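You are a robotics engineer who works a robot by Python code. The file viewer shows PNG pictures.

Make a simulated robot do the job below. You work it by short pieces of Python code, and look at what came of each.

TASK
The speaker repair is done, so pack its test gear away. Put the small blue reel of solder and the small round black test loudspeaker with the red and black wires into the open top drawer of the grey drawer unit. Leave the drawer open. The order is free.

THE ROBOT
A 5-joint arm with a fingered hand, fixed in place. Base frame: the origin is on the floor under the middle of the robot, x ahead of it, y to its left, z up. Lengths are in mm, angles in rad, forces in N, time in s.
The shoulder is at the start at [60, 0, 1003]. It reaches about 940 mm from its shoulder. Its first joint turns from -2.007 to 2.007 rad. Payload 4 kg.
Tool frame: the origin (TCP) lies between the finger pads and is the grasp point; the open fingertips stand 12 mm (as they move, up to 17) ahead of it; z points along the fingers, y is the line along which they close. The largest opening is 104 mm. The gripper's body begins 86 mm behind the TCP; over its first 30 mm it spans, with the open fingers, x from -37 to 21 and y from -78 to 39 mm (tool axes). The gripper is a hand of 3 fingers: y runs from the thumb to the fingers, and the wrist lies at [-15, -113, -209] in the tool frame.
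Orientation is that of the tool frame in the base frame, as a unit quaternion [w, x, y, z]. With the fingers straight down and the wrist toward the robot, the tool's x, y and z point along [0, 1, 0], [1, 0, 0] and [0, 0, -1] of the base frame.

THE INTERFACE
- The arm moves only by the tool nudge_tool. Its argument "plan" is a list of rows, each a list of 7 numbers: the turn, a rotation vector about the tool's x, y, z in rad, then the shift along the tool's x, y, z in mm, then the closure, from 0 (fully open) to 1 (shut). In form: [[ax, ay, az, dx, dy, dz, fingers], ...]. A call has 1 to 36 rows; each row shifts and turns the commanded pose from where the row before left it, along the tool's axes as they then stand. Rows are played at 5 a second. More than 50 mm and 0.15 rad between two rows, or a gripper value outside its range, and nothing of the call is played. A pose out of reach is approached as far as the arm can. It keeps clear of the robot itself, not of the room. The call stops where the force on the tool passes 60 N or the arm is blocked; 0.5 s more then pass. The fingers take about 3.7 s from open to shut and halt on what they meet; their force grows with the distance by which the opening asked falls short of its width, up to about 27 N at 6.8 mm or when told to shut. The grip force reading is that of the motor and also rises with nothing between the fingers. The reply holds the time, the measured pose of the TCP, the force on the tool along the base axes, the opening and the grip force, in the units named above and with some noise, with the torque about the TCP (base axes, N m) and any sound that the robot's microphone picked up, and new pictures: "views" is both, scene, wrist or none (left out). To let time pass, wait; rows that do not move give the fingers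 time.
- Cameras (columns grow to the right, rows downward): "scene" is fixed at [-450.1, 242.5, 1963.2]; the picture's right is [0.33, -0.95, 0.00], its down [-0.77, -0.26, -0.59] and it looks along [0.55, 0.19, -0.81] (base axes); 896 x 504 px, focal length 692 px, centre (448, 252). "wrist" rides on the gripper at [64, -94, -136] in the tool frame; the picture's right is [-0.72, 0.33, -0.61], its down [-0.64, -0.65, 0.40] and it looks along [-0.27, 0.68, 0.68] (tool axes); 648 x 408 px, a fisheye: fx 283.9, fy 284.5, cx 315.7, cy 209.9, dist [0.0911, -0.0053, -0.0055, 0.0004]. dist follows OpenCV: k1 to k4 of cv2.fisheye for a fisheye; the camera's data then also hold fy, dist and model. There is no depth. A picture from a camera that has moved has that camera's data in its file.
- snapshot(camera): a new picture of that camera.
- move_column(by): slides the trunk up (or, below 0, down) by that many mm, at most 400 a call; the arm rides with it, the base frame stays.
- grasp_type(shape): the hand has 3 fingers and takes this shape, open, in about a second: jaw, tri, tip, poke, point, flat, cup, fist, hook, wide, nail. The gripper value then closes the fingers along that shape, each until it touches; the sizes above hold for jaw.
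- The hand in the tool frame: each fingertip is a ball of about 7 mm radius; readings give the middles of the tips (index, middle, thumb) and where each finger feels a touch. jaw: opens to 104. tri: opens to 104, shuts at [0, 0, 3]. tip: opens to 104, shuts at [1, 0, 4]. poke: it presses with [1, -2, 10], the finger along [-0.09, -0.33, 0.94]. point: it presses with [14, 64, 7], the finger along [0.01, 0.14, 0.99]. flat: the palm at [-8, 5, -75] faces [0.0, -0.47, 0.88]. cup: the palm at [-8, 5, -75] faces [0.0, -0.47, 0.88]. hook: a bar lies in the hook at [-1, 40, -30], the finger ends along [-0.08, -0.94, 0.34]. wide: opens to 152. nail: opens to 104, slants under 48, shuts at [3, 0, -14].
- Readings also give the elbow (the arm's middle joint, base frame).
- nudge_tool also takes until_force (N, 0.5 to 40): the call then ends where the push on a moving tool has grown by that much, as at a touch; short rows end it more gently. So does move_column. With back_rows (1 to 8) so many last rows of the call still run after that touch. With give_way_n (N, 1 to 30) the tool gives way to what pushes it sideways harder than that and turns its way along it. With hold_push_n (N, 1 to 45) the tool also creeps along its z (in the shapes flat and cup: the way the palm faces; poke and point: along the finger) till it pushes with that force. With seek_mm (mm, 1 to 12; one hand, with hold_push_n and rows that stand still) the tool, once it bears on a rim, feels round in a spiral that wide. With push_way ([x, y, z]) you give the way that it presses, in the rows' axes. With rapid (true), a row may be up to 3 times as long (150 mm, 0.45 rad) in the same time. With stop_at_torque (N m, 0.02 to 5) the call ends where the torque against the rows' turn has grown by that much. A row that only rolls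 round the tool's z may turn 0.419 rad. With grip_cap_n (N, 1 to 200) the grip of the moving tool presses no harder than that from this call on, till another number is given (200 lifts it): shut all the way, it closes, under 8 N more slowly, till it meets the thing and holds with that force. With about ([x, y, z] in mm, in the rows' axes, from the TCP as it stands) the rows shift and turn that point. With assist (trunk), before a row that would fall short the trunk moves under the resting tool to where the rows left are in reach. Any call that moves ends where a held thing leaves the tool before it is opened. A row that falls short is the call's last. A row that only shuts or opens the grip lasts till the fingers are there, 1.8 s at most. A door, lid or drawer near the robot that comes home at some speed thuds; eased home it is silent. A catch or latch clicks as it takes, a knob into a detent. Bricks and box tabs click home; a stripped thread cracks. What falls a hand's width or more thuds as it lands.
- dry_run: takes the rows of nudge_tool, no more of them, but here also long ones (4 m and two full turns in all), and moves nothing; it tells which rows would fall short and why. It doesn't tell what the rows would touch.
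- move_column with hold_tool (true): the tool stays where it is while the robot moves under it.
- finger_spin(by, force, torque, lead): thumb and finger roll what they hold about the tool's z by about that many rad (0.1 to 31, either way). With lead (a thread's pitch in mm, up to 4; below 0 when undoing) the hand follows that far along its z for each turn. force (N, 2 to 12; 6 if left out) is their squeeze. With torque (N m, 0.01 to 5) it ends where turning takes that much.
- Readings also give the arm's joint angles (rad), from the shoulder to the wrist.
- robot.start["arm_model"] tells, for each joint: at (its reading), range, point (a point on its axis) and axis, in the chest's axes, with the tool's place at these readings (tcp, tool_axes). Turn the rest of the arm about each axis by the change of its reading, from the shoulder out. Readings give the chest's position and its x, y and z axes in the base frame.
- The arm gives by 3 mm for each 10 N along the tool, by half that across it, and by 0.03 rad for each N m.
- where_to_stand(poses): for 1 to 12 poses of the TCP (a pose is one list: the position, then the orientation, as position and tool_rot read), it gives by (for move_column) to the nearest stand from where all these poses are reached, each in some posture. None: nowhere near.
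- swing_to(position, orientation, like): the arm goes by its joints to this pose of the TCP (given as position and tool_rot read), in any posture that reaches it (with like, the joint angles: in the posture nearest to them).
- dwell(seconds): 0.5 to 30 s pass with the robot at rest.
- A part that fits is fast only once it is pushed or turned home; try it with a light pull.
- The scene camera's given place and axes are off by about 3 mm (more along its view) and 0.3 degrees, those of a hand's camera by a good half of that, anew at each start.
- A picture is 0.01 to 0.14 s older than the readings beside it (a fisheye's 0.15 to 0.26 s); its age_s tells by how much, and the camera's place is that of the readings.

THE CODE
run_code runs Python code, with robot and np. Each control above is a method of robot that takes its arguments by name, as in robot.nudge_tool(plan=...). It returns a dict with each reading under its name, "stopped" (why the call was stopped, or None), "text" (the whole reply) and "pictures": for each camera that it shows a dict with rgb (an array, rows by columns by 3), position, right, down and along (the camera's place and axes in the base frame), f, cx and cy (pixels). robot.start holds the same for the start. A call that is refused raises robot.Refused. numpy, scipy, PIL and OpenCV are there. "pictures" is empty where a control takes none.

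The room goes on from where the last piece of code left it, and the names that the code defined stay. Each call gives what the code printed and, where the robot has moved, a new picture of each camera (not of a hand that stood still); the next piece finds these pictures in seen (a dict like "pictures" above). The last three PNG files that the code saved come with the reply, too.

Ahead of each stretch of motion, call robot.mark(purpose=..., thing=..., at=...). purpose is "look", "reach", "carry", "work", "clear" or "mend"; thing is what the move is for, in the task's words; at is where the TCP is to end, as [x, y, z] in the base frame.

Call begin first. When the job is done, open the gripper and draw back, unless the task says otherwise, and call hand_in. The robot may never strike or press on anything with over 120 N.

Request:
begin()

```text
The code runs in /workdir/runs/start0.
time: 0.0
position: [179.5, 365.9, 1019.7]
tool_rot: [-0.004, 0.182, 0.983, 0.0]
contact_force: [0.3, 0.5, -0.9]
ft_torque: [0.03, -0.02, -0.02]
width: 103.4
grip_force: 0.1
shape: jaw
fingertips: [[7.3, 57.4, 3.6], [-10.9, 59.4, 4.2], [0.4, -58.7, 2.2]]
joint angles: [-1.216, -0.311, 0.0, 2.299, 0.0, 0.508, 0.014]
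elbow: [35.8, -66.4, 1338.5]
trunk travel left (down, up): [-516.0, 474.0]
chest position: [-0.2, 0.1, 1002.8]
chest axes: [[1.0, 0.0, 0.0], [0.0, 1.0, -0.0001], [0.0, 0.0001, 1.0]]
at 0 s; pictures: scene, wrist
```

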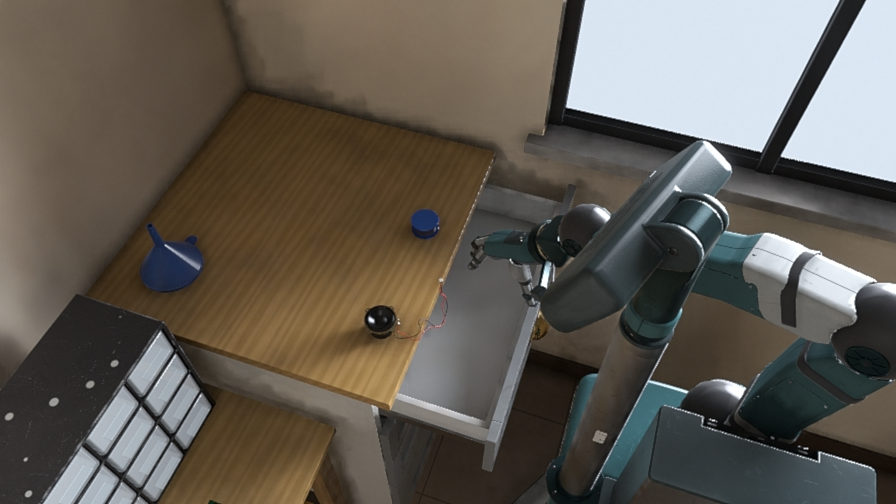

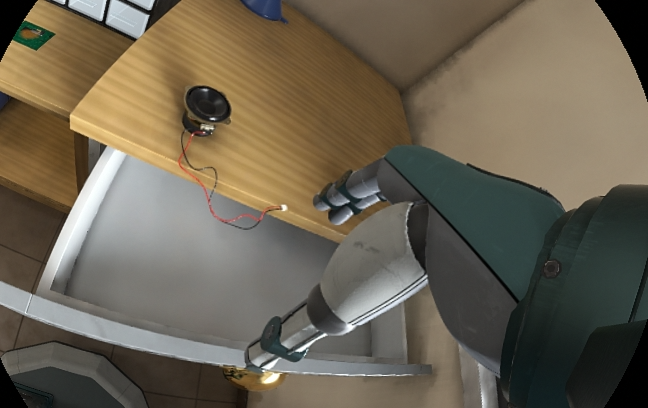

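```python
from PIL import Image
import cv2, json
s=robot.start
for k,v in s.items():
    if k not in('pictures',): print(k,v)
for c,p in s['pictures'].items():
    print(c,{k:v for k,v in p.items() if k!='rgb'})
def crop(p,box,sc,name):
    im=Image.fromarray(np.asarray(p['rgb']).astype(np.uint8)).crop(box)
    im=im.resize((im.width*sc,im.height*sc),Image.BICUBIC); im.save(name)
S=s['pictures']['scene'];W=s['pictures']['wrist']
crop(S,(340,180,580,480),4,'a.png')
crop(W,(140,60,340,260),5,'b.png')
crop(S,(350,190,470,350),8,'c.png')
```

```text
stopped None
text time: 0.0
position: [179.5, 365.9, 1019.7]
tool_rot: [-0.004, 0.182, 0.983, 0.0]
contact_force: [0.3, 0.5, -0.9]
ft_torque: [0.03, -0.02, -0.02]
width: 103.4
grip_force: 0.1
shape: jaw
fingertips: [[7.3, 57.4, 3.6], [-10.9, 59.4, 4.2], [0.4, -58.7, 2.2]]
joint angles: [-1.216, -0.311, 0.0, 2.299, 0.0, 0.508, 0.014]
elbow: [35.8, -66.4, 1338.5]
trunk travel left (down, up): [-516.0, 474.0]
chest position: [-0.2, 0.1, 1002.8]
chest axes: [[1.0, 0.0, 0.0], [0.0, 1.0, -0.0001], [0.0, 0.0001, 1.0]]
time 0.0
position [179.5, 365.9, 1019.7]
tool_rot [-0.004, 0.182, 0.983, 0.0]
contact_force [0.3, 0.5, -0.9]
ft_torque [0.03, -0.02, -0.02]
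width 103.4
grip_force 0.1
shape jaw
fingertips [[7.3, 57.4, 3.6], [-10.9, 59.4, 4.2], [0.4, -58.7, 2.2]]
joint angles [-1.216, -0.311, 0.0, 2.299, 0.0, 0.508, 0.014]
elbow [35.8, -66.4, 1338.5]
trunk travel left (down, up) [-516.0, 474.0]
chest position [-0.2, 0.1, 1002.8]
chest axes [[1.0, 0.0, 0.0], [0.0, 1.0, -0.0001], [0.0, 0.0001, 1.0]]
arm_model {'at': [-1.21719, -0.30997, 0.0, 2.2979, 0.0, 0.50824, 0.01414], 'range': [[-1.95477, 1.95477], [-0.31416, 2.70526], [0.0, 0.0], [0.03491, 2.56563], [0.0, 0.0], [-2.00713, 2.00713], [-3.00197, 3.00197]], 'point': [[60.0, -0.1, -99.9], [60.0, -0.1, 0.1], [49.3, -29.3, 97.0], [36.5, -63.9, 334.7], [77.7, 47.6, 322.9], [154.0, 254.5, 225.2], [168.6, 294.0, 169.3]], 'axis': [[0.0, 0.0001, -1.0], [-0.9381, 0.3463, 0.0001], [0.0, 0.0, 0.0], [-0.9381, 0.3463, 0.0001], [0.0, 0.0, 0.0], [-0.9381, 0.3463, 0.0001], [0.2083, 0.5644, -0.7988]], 'slides': [False, False, False, False, False, False, False], 'tcp': [178.7, 366.4, 16.0], 'tool_axes': [[-0.9341, 0.3568, 0.0085], [0.3568, 0.9342, -0.0004], [-0.0081, 0.0027, -1.0]]}
scene {'position': array([-450.1,  242.5, 1963.2]), 'right': array([ 0.3267, -0.9451,  0.    ]), 'down': array([-0.7653, -0.2646, -0.5868]), 'along': array([ 0.5546,  0.1917, -0.8097]), 'f': 692.4, 'cx': 448.0, 'cy': 252.0, 'age_s': 0.028}
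wrist {'position': array([  86.2,  300.6, 1156.8]), 'right': array([0.7924, 0.0461, 0.6083]), 'down': array([ 0.3625, -0.8375, -0.4088]), 'along': array([ 0.4906,  0.5444, -0.6804]), 'f': 283.9, 'cx': 315.7, 'cy': 209.9, 'fy': 284.5, 'dist': array([ 0.0911, -0.0053, -0.0055,  0.0004]), 'model': 'fisheye', 'age_s': 0.182}
at 0 s; pictures: a.png, b.png, c.png
```

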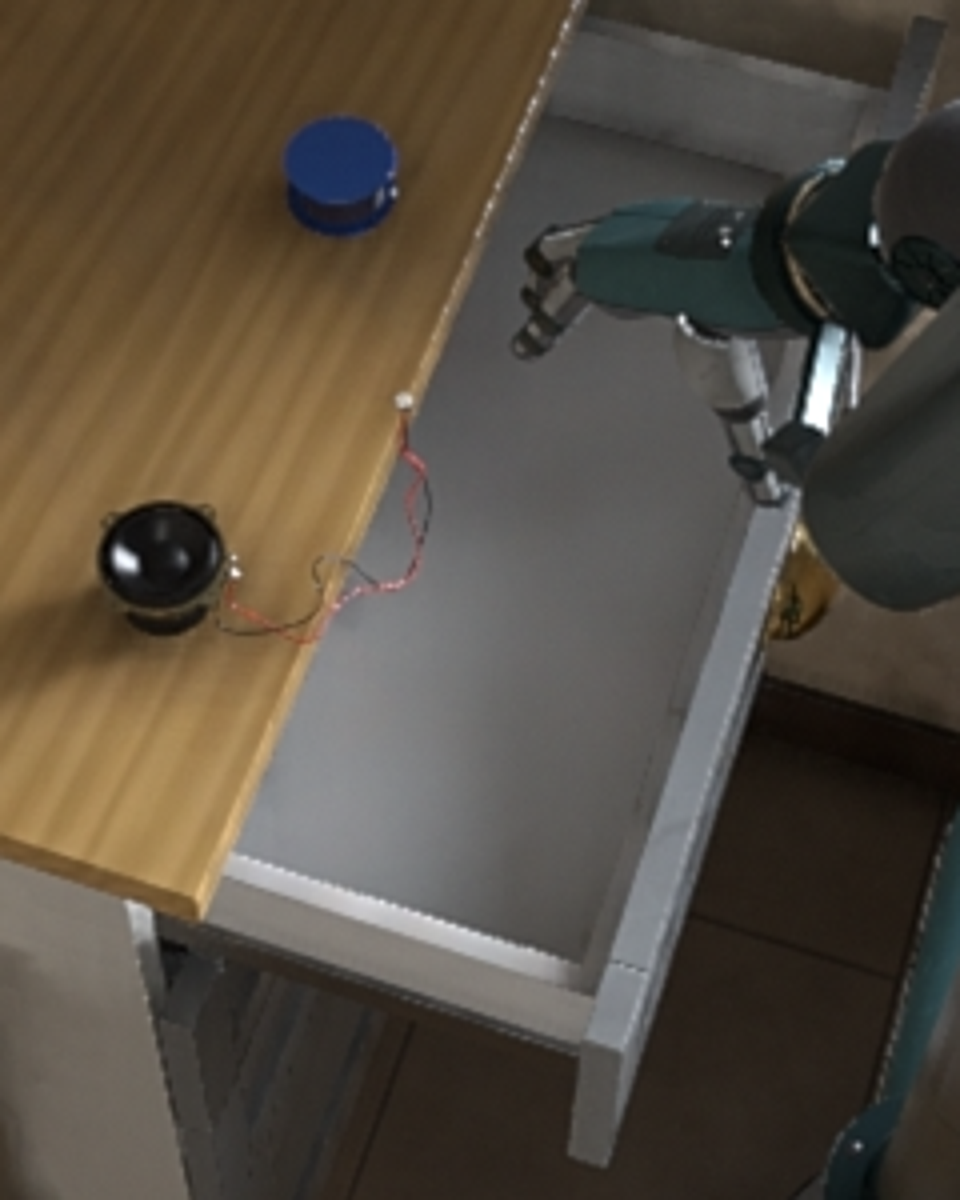

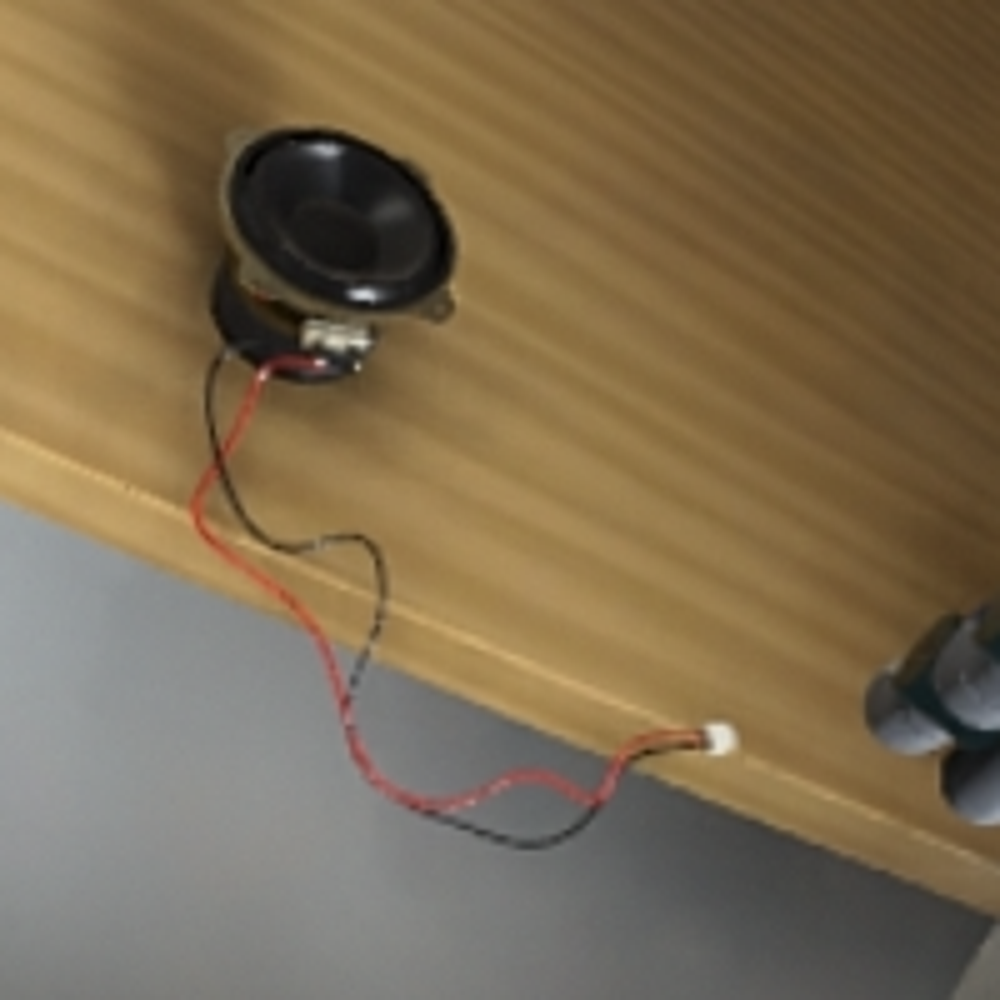

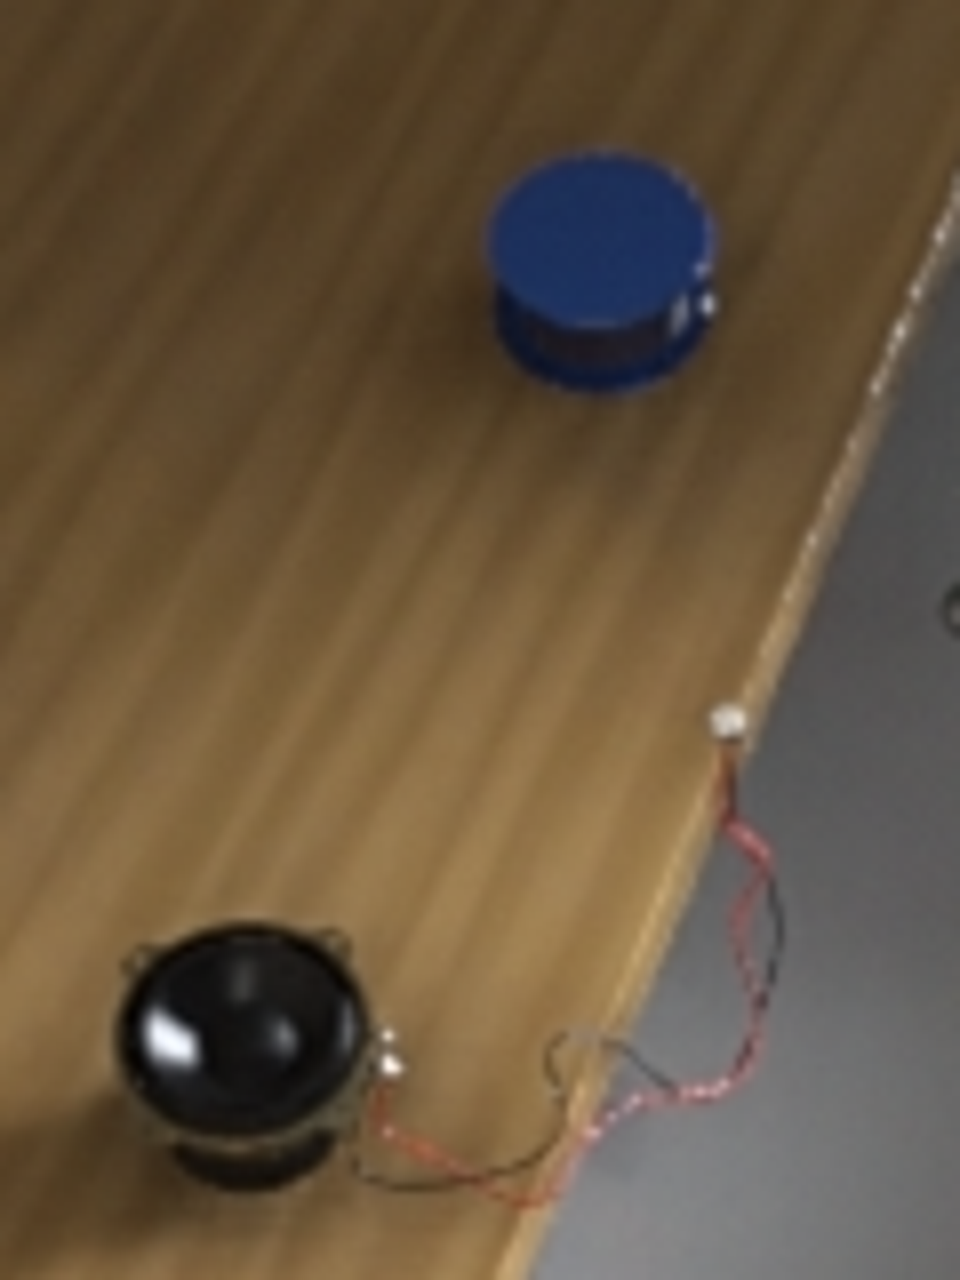

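```python
from scipy.spatial.transform import Rotation as Rot
def ray(p,u,v):
    if p.get('model')=='fisheye':
        K=np.array([[p['f'],0,p['cx']],[0,p['fy'],p['cy']],[0,0,1.]])
        x=(u-p['cx'])/p['f'];y=(v-p['cy'])/p['fy'];rd=np.hypot(x,y);k=p['dist'];t=rd
        for _ in range(30):
            f=t*(1+k[0]*t**2+k[1]*t**4+k[2]*t**6+k[3]*t**8)-rd
            t-=f/(1+3*k[0]*t**2+5*k[1]*t**4+7*k[2]*t**6+9*k[3]*t**8)
        d=np.array([x/rd*np.sin(t),y/rd*np.sin(t),np.cos(t)])
    else:
        d=np.array([(u-p['cx'])/p['f'],(v-p['cy'])/p['f'],1.])
    d=d[0]*np.array(p['right'])+d[1]*np.array(p['down'])+d[2]*np.array(p['along'])
    return np.array(p['position'],float),d/np.linalg.norm(d)
def proj(p,X):
    d=np.array(X,float)-p['position'];x,y,z=d@p['right'],d@p['down'],d@p['along']
    if p.get('model')=='fisheye':
        r=np.hypot(x,y);t=np.arctan2(r,z);k=p['dist'];td=t*(1+k[0]*t**2+k[1]*t**4+k[2]*t**6+k[3]*t**8)
        return np.array([p['cx']+p['f']*td*x/r,p['cy']+p['fy']*td*y/r]).T
    return np.array([p['cx']+p['f']*x/z,p['cy']+p['f']*y/z]).T
def onz(p,u,v,z):
    o,d=ray(p,u,v);return o+d*(z-o[2])/d[2]
def tri(*obs):
    A=np.zeros((3,3));b=np.zeros(3);R=[]
    for p,u,v in obs:
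        o,d=ray(p,u,v);M=np.eye(3)-np.outer(d,d);A+=M;b+=M@o;R.append((o,M))
    X=np.linalg.solve(A,b);return X.round(1),[round(np.linalg.norm(M@(X-o)),1) for o,M in R]
print('plug',tri((S,350+729/8-.5,190+720/8-.5),(W,140+720/5-.5,60+738/5-.5)))
print('spk',tri((S,350+243/8-.5,190+1028/8-.5),(W,140+341/5-.5,60+220/5-.5)))
print('corner',tri((S,390,404),(W,70,116)))
crop(S,(360,370,530,490),7,'a.png')
crop(W,(0,90,220,350),5,'b.png')
crop(W,(300,230,470,400),6,'c.png')
```

```text
plug (array([219.4, 487.8, 899. ]), [np.float64(3.6), np.float64(3.6)])
spk (array([ 90. , 554.3, 929. ]), [np.float64(3.1), np.float64(3.1)])
corner (array([-37.2, 488.8, 889.6]), [np.float64(3.2), np.float64(3.2)])
at 0 s; pictures: a.png, b.png, c.png
```

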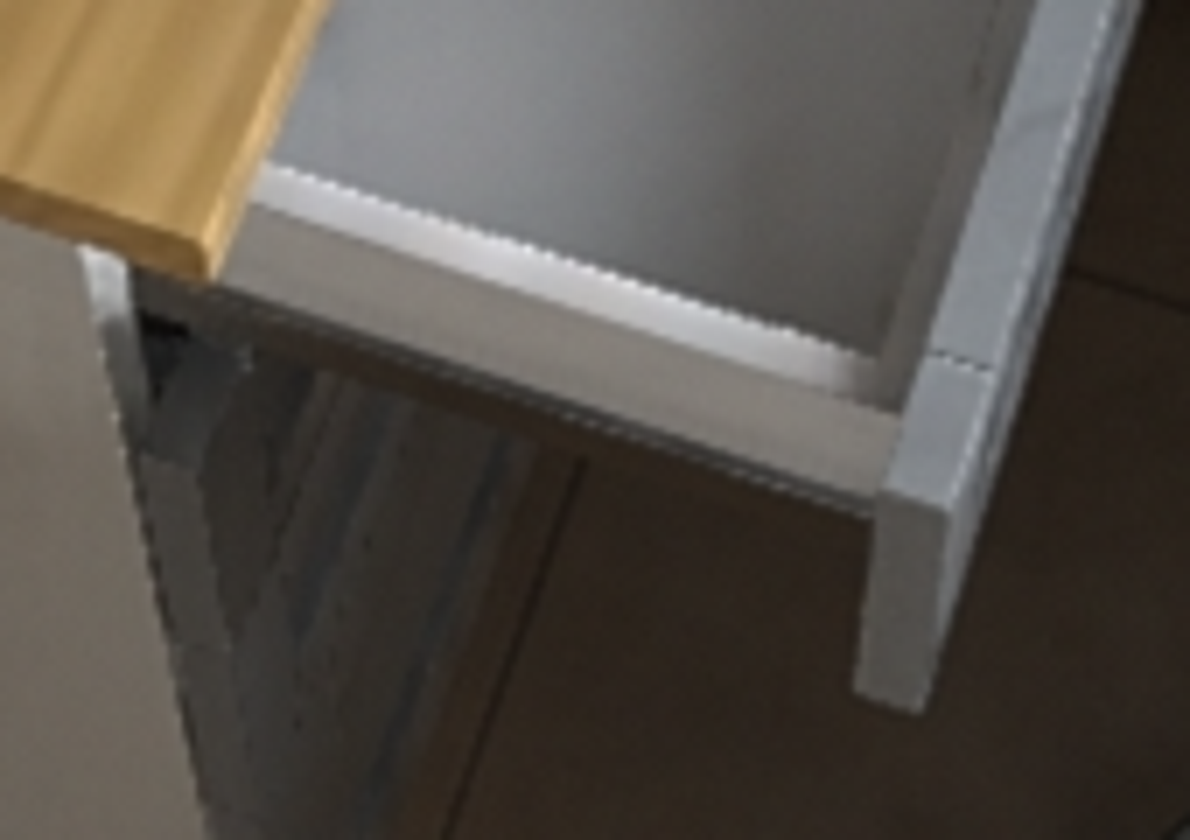

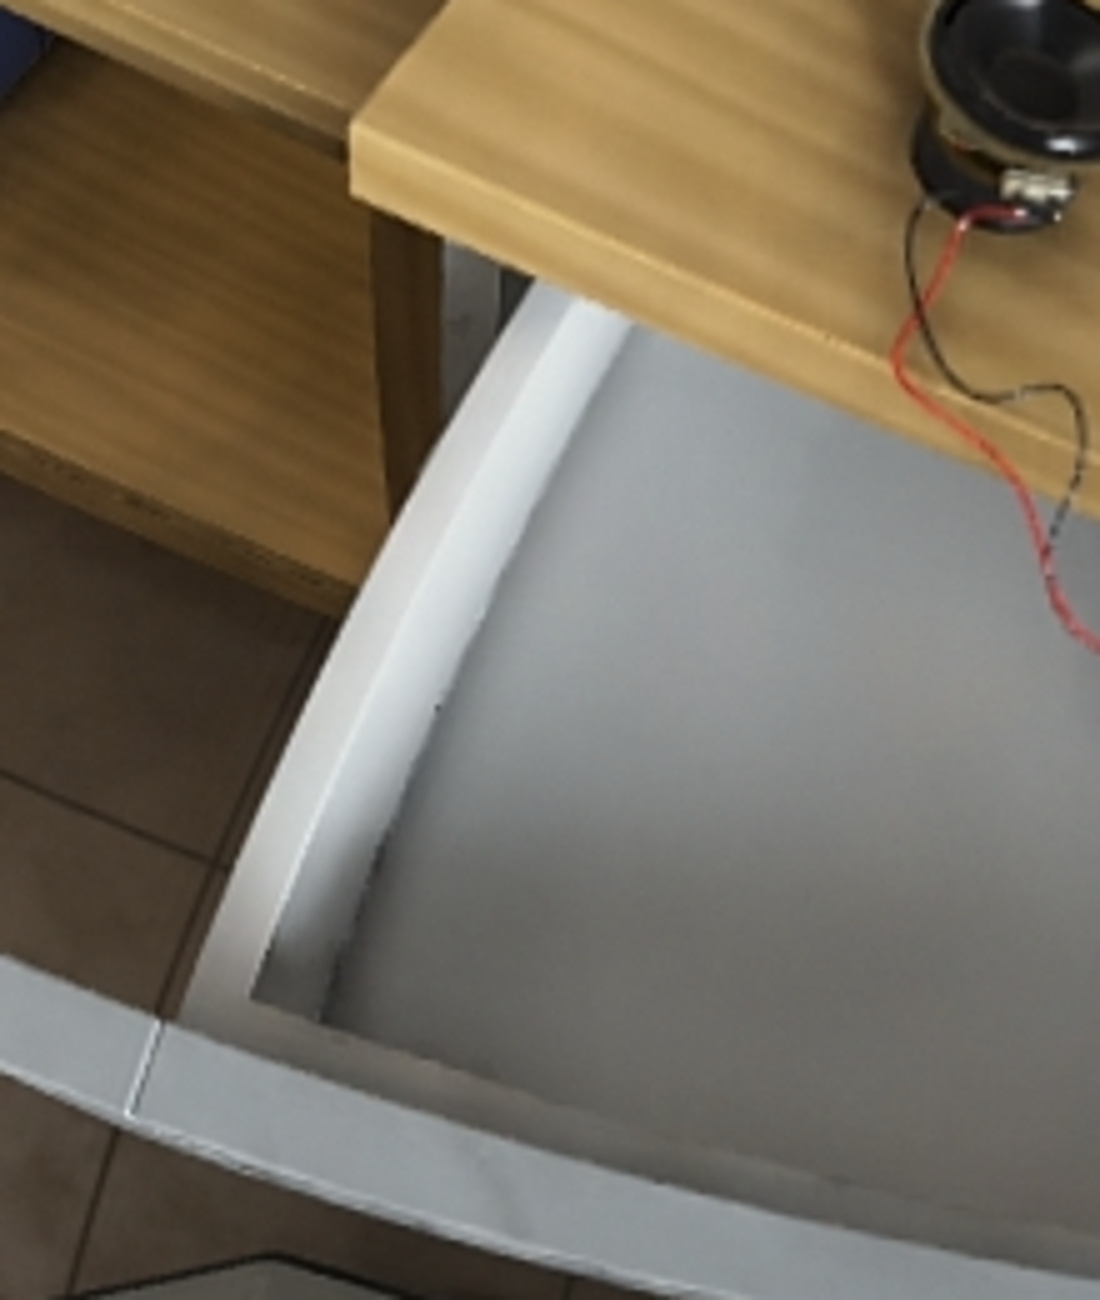

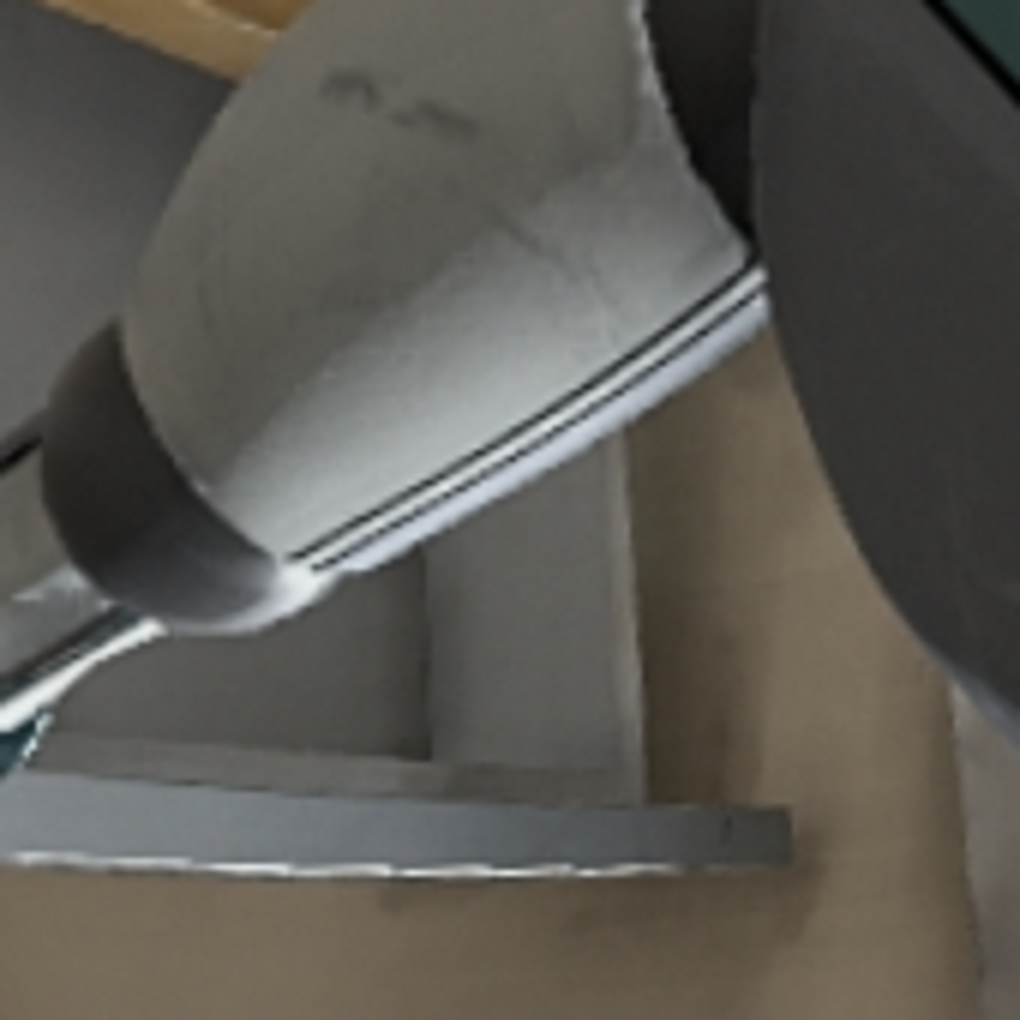

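```python
def Sa(x,y): return (S,360+x/7-.5,370+y/7-.5)
def Wb(x,y): return (W,x/5-.5,90+y/5-.5)
def Wc(x,y): return (W,300+x/6-.5,230+y/6-.5)
print('top corner',tri(Sa(203,243),Wb(352,122)))
print('top corner low',tri(Sa(210,282),Wb(352,192)))
print('inner rim corner',tri(Sa(877,358),Wb(250,998)))
print('seam in',tri(Sa(930,352),Wb(160,1020)))
print('seam out',tri(Sa(992,370),Wb(130,1112)))
print('far front top in',tri((S,340+918/4-.5,180+17/4-.5),Wc(790,808)))
print('far front top out',tri((S,340+945/4-.5,180+22/4-.5),Wc(793,862)))
for z in (885,890,895):
    print(z,[onz(S,u,v,z).round(0) for u,v in [(389,404),(495,152),(248,90),(85,296)]])
crop(S,(450,140,600,290),7,'a.png')
crop(S,(400,195,450,250),20,'b.png')
crop(S,(355,295,410,350),20,'c.png')
```

```text
top corner (array([-38.6, 490.8, 890. ]), [np.float64(3.2), np.float64(3.2)])
top corner low (array([-38.7, 490.6, 867.2]), [np.float64(3.0), np.float64(3.0)])
inner rim corner (array([ 10.6, 336.1, 825.2]), [np.float64(1.5), np.float64(1.5)])
seam in (array([  3.5, 322.6, 856.6]), [np.float64(2.1), np.float64(2.1)])
seam out (array([  3.8, 306.4, 856.6]), [np.float64(1.3), np.float64(1.3)])
far front top in (array([535.5, 320.3, 884.9]), [np.float64(2.3), np.float64(2.3)])
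far front top out (array([539.2, 305.9, 882.3]), [np.float64(1.8), np.float64(1.8)])
885 [array([-38., 489., 885.]), array([572., 489., 885.]), array([ 575., 1087.,  885.]), array([ -24., 1096.,  885.])]
890 [array([-40., 487., 890.]), array([567., 488., 890.]), array([ 570., 1083.,  890.]), array([ -26., 1092.,  890.])]
895 [array([-42., 486., 895.]), array([563., 487., 895.]), array([ 565., 1079.,  895.]), array([ -28., 1088.,  895.])]
at 0 s; pictures: a.png, b.png, c.png
```

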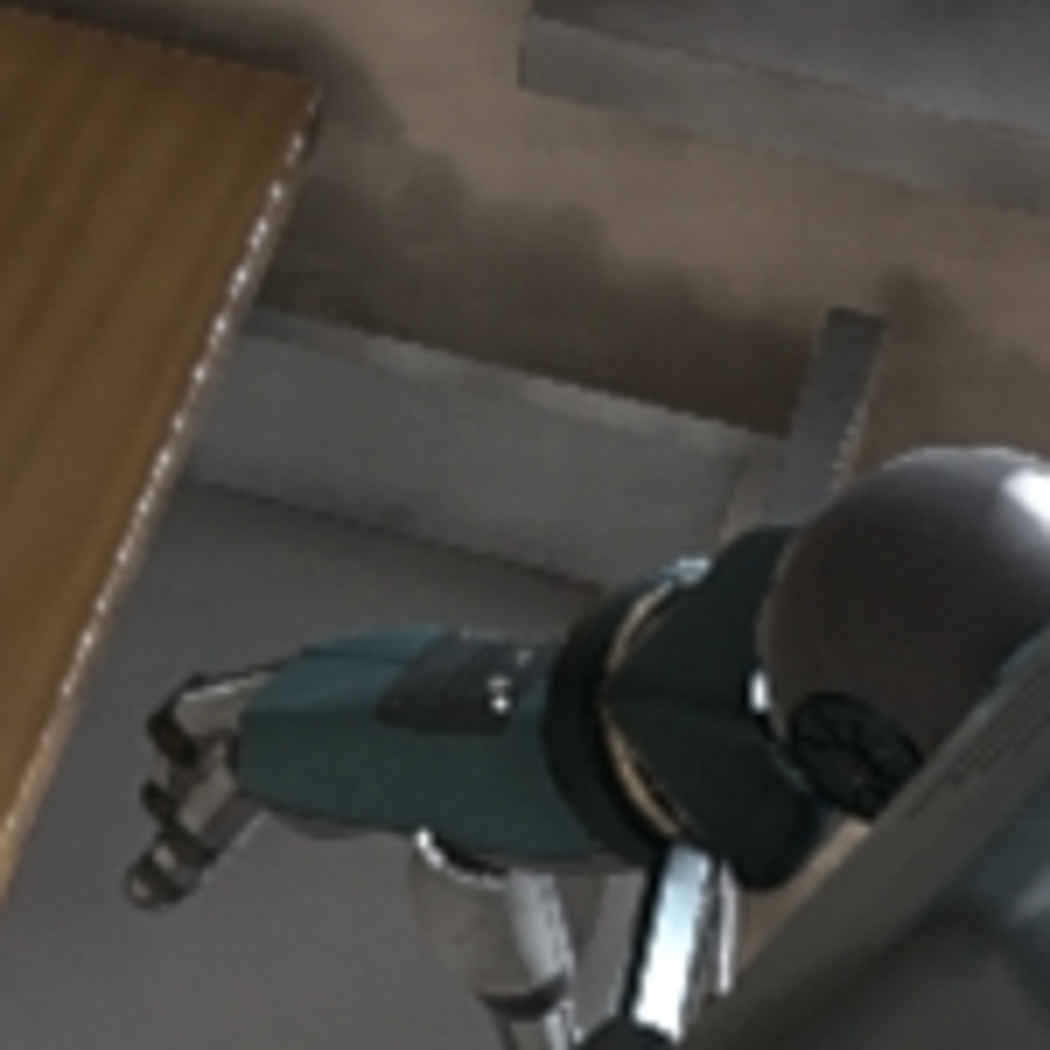

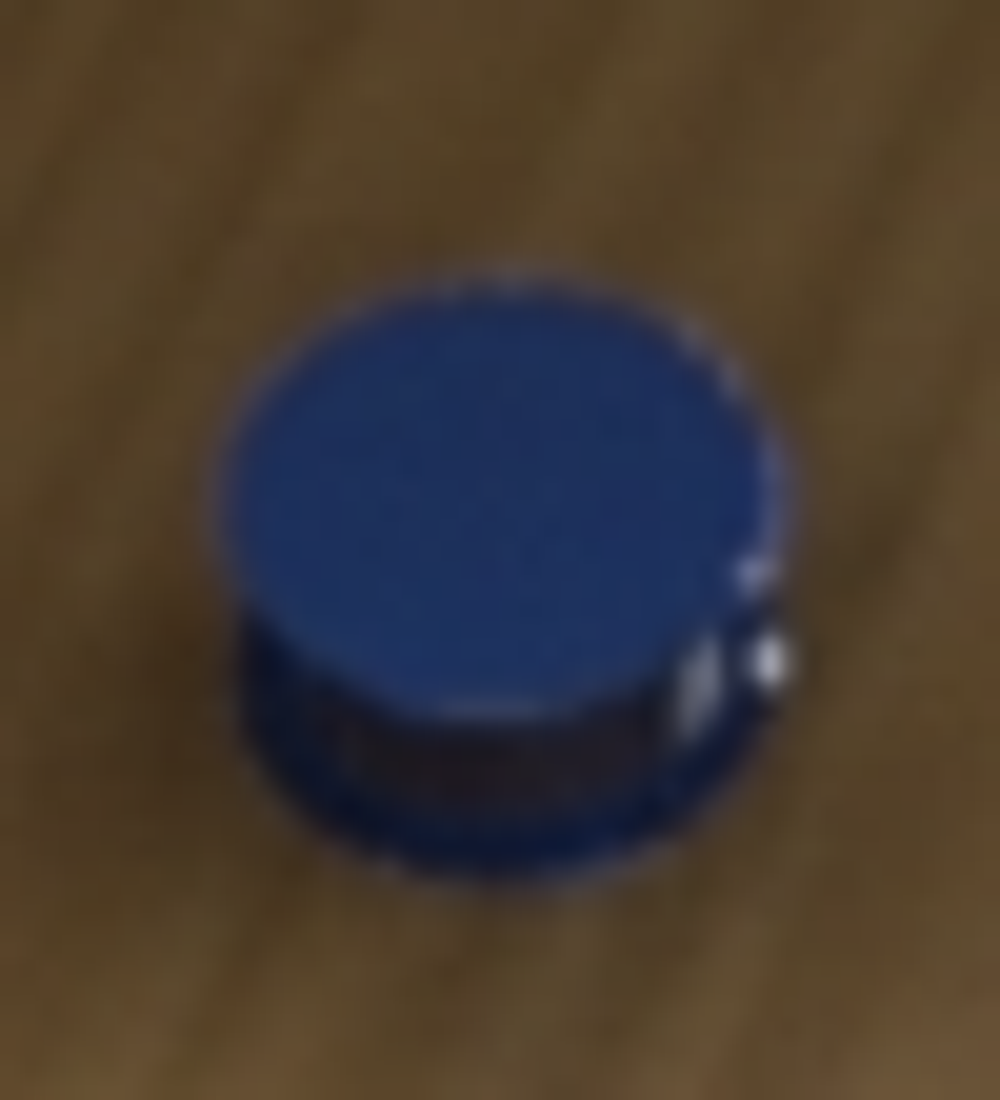

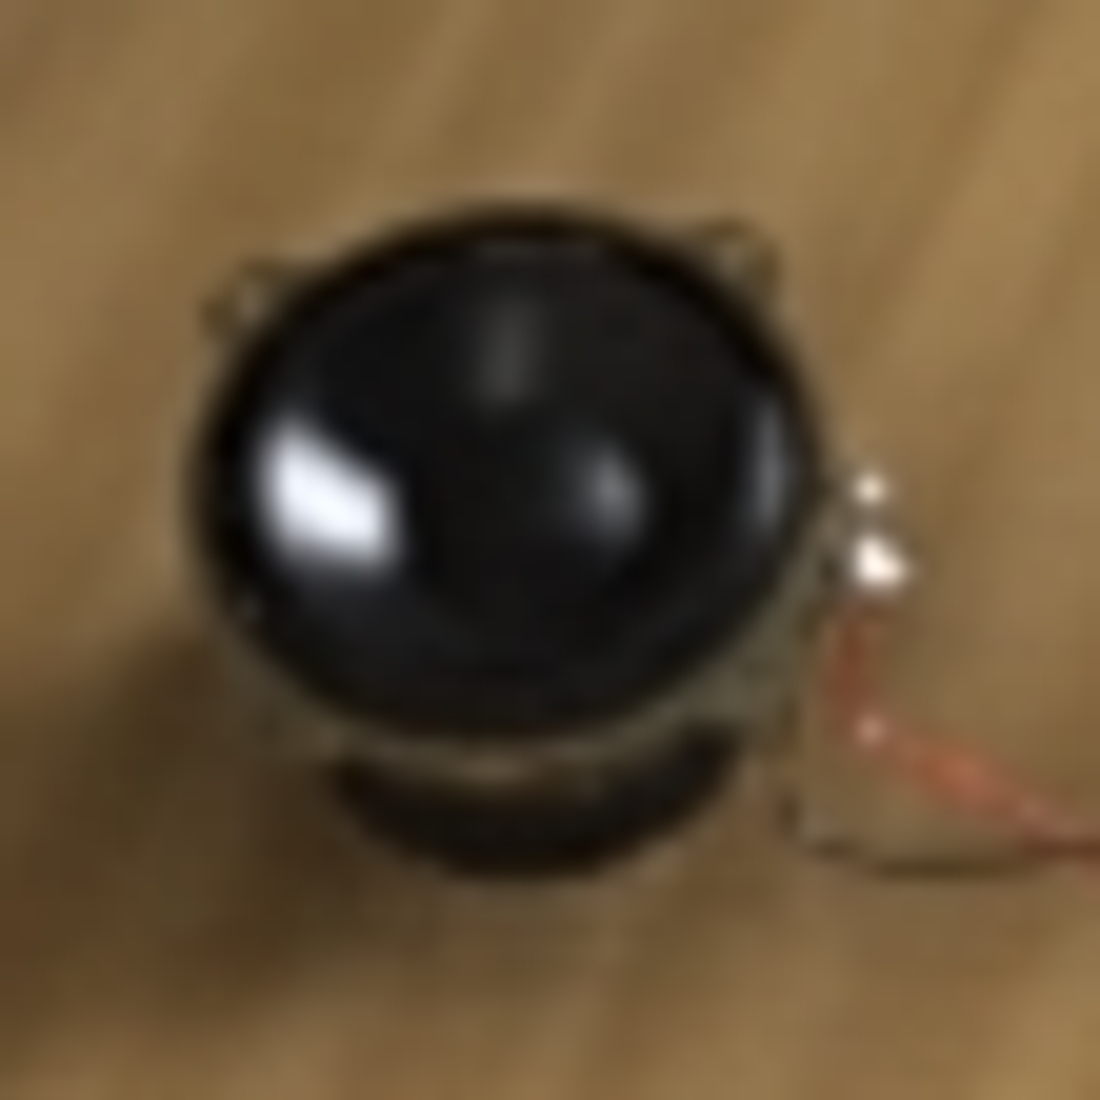

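```python
def Sa2(x,y): return (S,450+x/7-.5,140+y/7-.5)
def Sr(x,y): return (S,400+x/20-.5,195+y/20-.5)
def Ss(x,y): return (S,355+x/20-.5,295+y/20-.5)
print('far front',onz(*Sa2(832,308),857),onz(*Wc(790,808),857))
print('far rim inner corner',onz(*Sa2(742,452),825),onz(*Wc(620,770),825))
print('far rim inner',onz(*Sa2(250,332),825))
for z in (740,750,760,770):
    print(z,'floor far',onz(*Sa2(190,482),z).round(0),onz(*Sa2(600,587),z).round(0),onz(*Wc(430,750),z).round(0),'near',onz(*Wb(322,1020),z).round(0),onz(*Wb(635,325),z).round(0))
print('near rim',onz(*Wb(580,298),825),onz(*Wb(250,998),825))
# reel
for z in (915,920,925):
    P=[onz(*Sr(x,y),z) for x,y in [(215,500),(790,500),(500,272),(500,722)]]
    print(z,np.mean(P,0).round(1),np.linalg.norm(P[0]-P[1]),np.linalg.norm(P[2]-P[3]),P[3].round(1))
print('reel bottom near',onz(*Sr(505,892),890))
for z in (925,929,933):
    P=[onz(*Ss(x,y),z) for x,y in [(190,490),(825,465),(520,205),(495,745)]]
    print(z,np.mean(P,0).round(1),np.linalg.norm(P[0]-P[1]),np.linalg.norm(P[2]-P[3]),P[3].round(1))
print('ears',[onz(*Ss(x,y),925).round(0) for x,y in [(240,295),(740,255),(780,710),(270,740)]])
print('magnet bottom near',onz(*Ss(530,880),890))
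def Sc(x,y): return (S,350+x/8-.5,190+y/8-.5)
def Ww(x,y): return (W,140+x/5-.5,60+y/5-.5)
for n,a,b in [('term',(388,1055),(335,338)),('red1',(385,1130),(265,372)),('red2',(540,1203),(195,510)),('blk',(555,1040),(370,542)),('join',(680,1092),(345,710)),('bend',(745,1075),(385,790)),('join2',(768,868),(597,800)),('bend3',(730,825),(630,750)),('ear',(335,940),(442,308))]:
    print(n,tri(Sc(*a),Ww(*b)))
```

```text
far front [561.1074445  321.37469151 857.        ] [581.70852546 324.8741839  857.        ]
far rim inner corner [524.14561453 336.15464319 825.        ] [537.97120899 338.63314754 825.        ]
far rim inner [521.46048769 492.55594726 825.        ]
740 floor far [526. 510. 740.] [527. 373. 740.] [546. 352. 740.] near [ 11. 348. 740.] [ 11. 576. 740.]
750 floor far [518. 508. 750.] [519. 372. 750.] [535. 350. 750.] near [ 12. 347. 750.] [ 13. 570. 750.]
760 floor far [510. 506. 760.] [511. 371. 760.] [524. 349. 760.] near [ 14. 346. 760.] [ 14. 563. 760.]
770 floor far [502. 504. 770.] [503. 370. 770.] [513. 348. 770.] near [ 16. 345. 770.] [ 16. 556. 770.]
near rim [ 10.37587911 520.79629069 825.        ] [ 10.62790658 337.66483118 825.        ]
915 [326.8 559.  915. ] 55.64416885295135 55.71459144319057 [300.9 549.7 915. ]
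920 [323.1 557.5 920. ] 55.37874160217405 55.448828270879936 [297.4 548.2 920. ]
925 [319.4 556.  925. ] 55.11331435139669 55.18306509856927 [293.8 546.7 925. ]
reel bottom near [299.46159107 549.32451428 890.        ]
925 [ 88.6 553.5 925. ] 54.887210063107574 54.01878784667006 [ 63.5 544.3 925. ]
929 [ 86.5 552.3 929. ] 54.67573940210536 53.81066306205559 [ 61.5 543.2 929. ]
933 [ 84.5 551.1 933. ] 54.46426874110331 53.60253827744115 [ 59.6 542.  933. ]
ears [array([ 98., 583., 925.]), array([116., 543., 925.]), array([ 75., 523., 925.]), array([ 58., 563., 925.])]
magnet bottom near [ 69.33364766 546.46528215 890.        ]
term (array([ 98.8, 525. , 922.6]), [np.float64(4.6), np.float64(4.6)])
red1 (array([ 89.3, 523.1, 905.5]), [np.float64(4.0), np.float64(4.0)])
red2 (array([ 87.9, 487.3, 896.1]), [np.float64(4.1), np.float64(4.1)])
blk (array([125.6, 497.1, 899.4]), [np.float64(3.6), np.float64(3.6)])
join (array([137.4, 472.6, 869.9]), [np.float64(3.2), np.float64(3.2)])
bend (array([153.7, 463. , 857.7]), [np.float64(4.0), np.float64(4.0)])
join2 (array([199.7, 472.3, 874.7]), [np.float64(4.8), np.float64(4.8)])
bend3 (array([200.8, 481.6, 886.8]), [np.float64(4.7), np.float64(4.7)])
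ear (array([118.3, 544.2, 928.2]), [np.float64(3.7), np.float64(3.7)])
at 0 s; pictures: none, as the robot has not moved
```

```python
from scipy.interpolate import CubicSpline, PchipInterpolator
AM=s['arm_model']
R0=np.array(AM['tool_axes']).T
U,_,Vt=np.linalg.svd(R0);R0=U@Vt
def Rq(q): return Rot.from_quat([q[1],q[2],q[3],q[0]]).as_matrix()
print(R0.round(3),Rq(s['tool_rot']).round(3))
pax=np.array(AM['axis'][5]);pax/=np.linalg.norm(pax);rax=np.array(AM['axis'][6]);rax/=np.linalg.norm(rax)
wt=R0.T@(np.array(AM['point'][5])-np.array(AM['tcp']));print(wt,R0.T@rax)
def ori(p,pitch=0.,roll=0.):
    Rl=Rot.from_rotvec(pax*pitch).as_matrix()@Rot.from_rotvec(rax*roll).as_matrix()@R0
    lat=-(Rl@wt)@pax
    d=np.array(p[:2])-np.array([60,-0.1]);r=np.linalg.norm(d)
    th=np.arctan2(d[1],d[0])-np.arcsin(lat/r)
    th0=np.arctan2(-pax[0],pax[1])
    return Rot.from_rotvec([0,0,th-th0]).as_matrix()@Rl
last=s;cur=dict(pitch=0.,roll=0.,g=0.)
def rows_from(poses,start=None):
    st=start or last
    p=np.array(st['position'],float);R=Rq(st['tool_rot']);rows=[]
    for P,Rn,g in poses:
        rows.append([*Rot.from_matrix(R.T@Rn).as_rotvec(),*(R.T@(P-p)),float(np.clip(g,0,1))]);p,R=P,Rn
    return [[float(x) for x in r] for r in rows]
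def path(wps,step=35,start=None,c=None,nmin=3):
    # wps: [x,y,z,pitch,roll,g]; smooth curve through them, eased at both ends
    st=start or last;c=c or cur
    A=np.array([[*st['position'],c['pitch'],c['roll'],c['g']]]+wps,float)
    d=np.r_[0,np.cumsum(np.sqrt((np.diff(A[:,:3],axis=0)**2).sum(1)+(np.diff(A[:,3:5],axis=0)**2).sum(1)*200**2)+1e-6)]
    f=PchipInterpolator(d,A,axis=0)
    n=nmin
    while True:
        w=np.minimum(np.minimum(np.arange(1,n+1),np.arange(n,0,-1))/2.5,1.)
        if d[-1]/w.sum()*w.max()<=step: break
        n+=1
    t=np.cumsum(w)/w.sum()*d[-1]
    return [(a[:3],ori(a[:3],a[3],a[4]),a[5]) for a in f(t)]
def show(r):
    print({k:r[k] for k in r if k not in('pictures','text','chest axes','elbow','shape')})
def go(wps,step=35,nmin=3,**kw):
    global last
    rows=rows_from(path(wps,step,nmin=nmin))
    last=robot.nudge_tool(plan=rows,**kw)
    cur.update(pitch=wps[-1][3],roll=wps[-1][4],g=wps[-1][5]);print(len(rows),'rows');show(last);return last
ps=path([[318,549,975,0,0,.2],[324,558,911,0,0,.2]])
ps+= [(np.array(p,float),ori(p),.5) for p in [(324,558,950),(390,415,950),(390,415,770),(390,415,950),(88,553,980),(88,553,915),(88,553,980),(80,430,980),(80,430,775)]]
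print(robot.dry_run(plan=rows_from(ps))['text'])
```

```text
[[-0.934  0.357 -0.008]
 [ 0.357  0.934  0.003]
 [ 0.009 -0.    -1.   ]] [[-0.934  0.358 -0.008]
 [ 0.358  0.934  0.001]
 [ 0.008 -0.001 -1.   ]]
[ -15.07111797 -113.42795706 -209.29237913] [-6.43174879e-06  6.01874390e-01  7.98590770e-01]
every row is in reach
fingertips at the last pose, as now bent (base frame): [[79.0, 489.0, 772.0], [96.0, 488.0, 771.0], [74.0, 372.0, 773.0]]
at 0 s; pictures: scene, wrist
```

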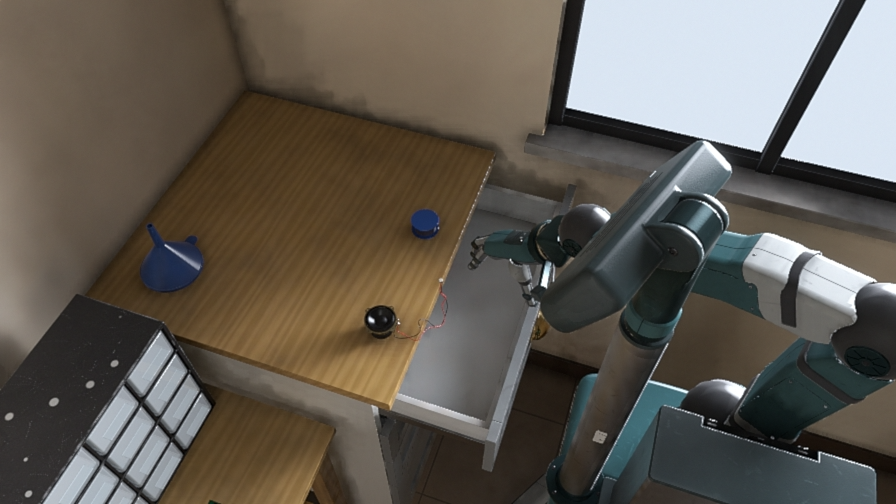

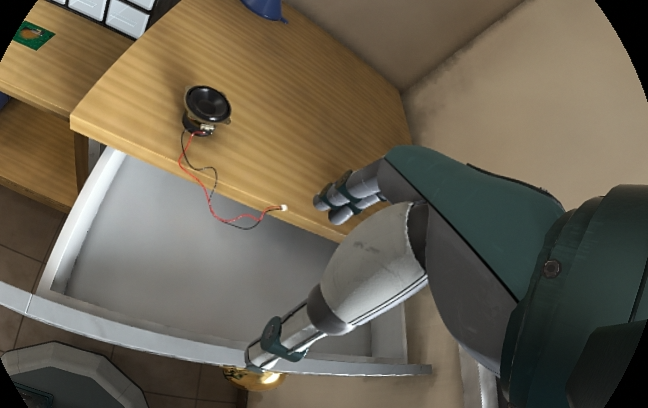

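```python
robot.mark(purpose="reach",thing="small blue reel of solder",at=[324,559,911])
r=go([[300,527,990,0,0,.15],[324,559,955,0,0,.2]],step=40)
```

```text
9 rows
{'stopped': None, 'time': 2.3, 'position': [322.2, 559.8, 953.6], 'tool_rot': [-0.003, 0.234, 0.972, 0.001], 'contact_force': [-0.7, -1.0, 0.4], 'ft_torque': [0.02, 0.0, -0.03], 'width': 84.9, 'grip_force': 0.0, 'fingertips': [[6.5, 44.4, 4.1], [-10.8, 47.0, 4.3], [0.5, -45.3, 3.4]], 'joint angles': [-1.108, 0.424, 0.0, 1.637, 0.0, 0.433, 0.012], "joints allow a turn about the tool's z of": [0.0, 0.0], 'trunk travel left (down, up)': [-516.0, 474.0], 'chest position': [-0.3, 0.1, 1002.8]}
at 2 s; pictures: scene, wrist
```

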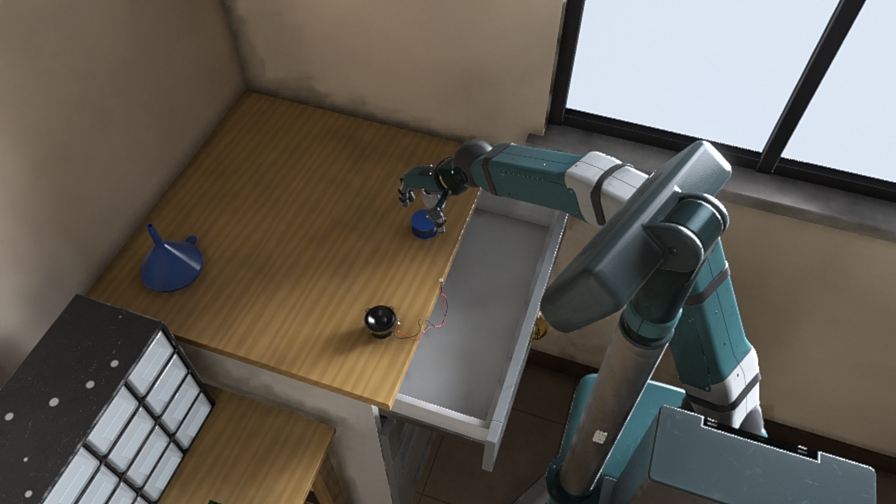

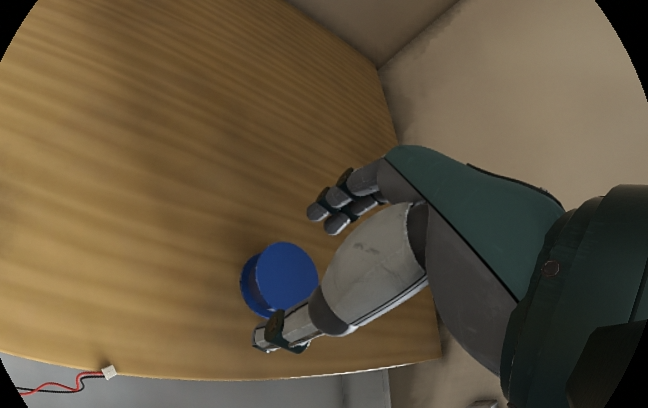

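```python
W2=seen['wrist'];S2=seen['scene']
from PIL import ImageDraw
def overlay(p,box,sc,name,curves=(),pts=()):
    im=Image.fromarray(np.asarray(p['rgb']).astype(np.uint8)).crop(box)
    im=im.resize((im.width*sc,im.height*sc),Image.BICUBIC);d=ImageDraw.Draw(im)
    for C in curves:
        uv=(proj(p,np.array(C))+.5-np.array(box[:2]))*sc
        d.line([tuple(x) for x in uv],fill=(0,255,0),width=1)
    for X in pts:
        u,v=(proj(p,np.array(X))+.5-np.array(box[:2]))*sc
        d.ellipse([u-3,v-3,u+3,v+3],fill=(255,0,255))
    im.save(name)
def circ(c,r):
    t=np.linspace(0,2*np.pi,60);return np.c_[c[0]+r*np.cos(t),c[1]+r*np.sin(t),c[2]+0*t]
def tips(r): return [np.array(r['position'])+Rq(r['tool_rot'])@np.array(t) for t in r['fingertips']]
overlay(W2,(220,190,370,370),6,'a.png',[circ((325,558.5,917),27.7),circ((325,558.5,890),27.7)],tips(last))
overlay(S2,(385,160,465,250),11,'b.png',[circ((325,558.5,917),27.7),circ((325,558.5,890),27.7)],tips(last))
crop(W2,(0,330,150,408),7,'c.png')
print(tri(Ww(720,738),(W2,109,372)),tri(Sc(729,720),(W2,109,372)))
print(tri((S,495,152),(W2,442,357)),tri((S,248,90),(W2,377,68),(W,400,92)))
```

```text
(array([223.4, 490.9, 898. ]), [np.float64(0.6), np.float64(0.6)]) (array([223.1, 490.1, 886. ]), [np.float64(0.3), np.float64(0.3)])
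(array([560.6, 489.3, 900.1]), [np.float64(3.9), np.float64(3.9)]) (array([ 570.1, 1076.7,  898.5]), [np.float64(6.2), np.float64(4.1), np.float64(2.9)])
at 2 s; pictures: a.png, b.png, c.png
```

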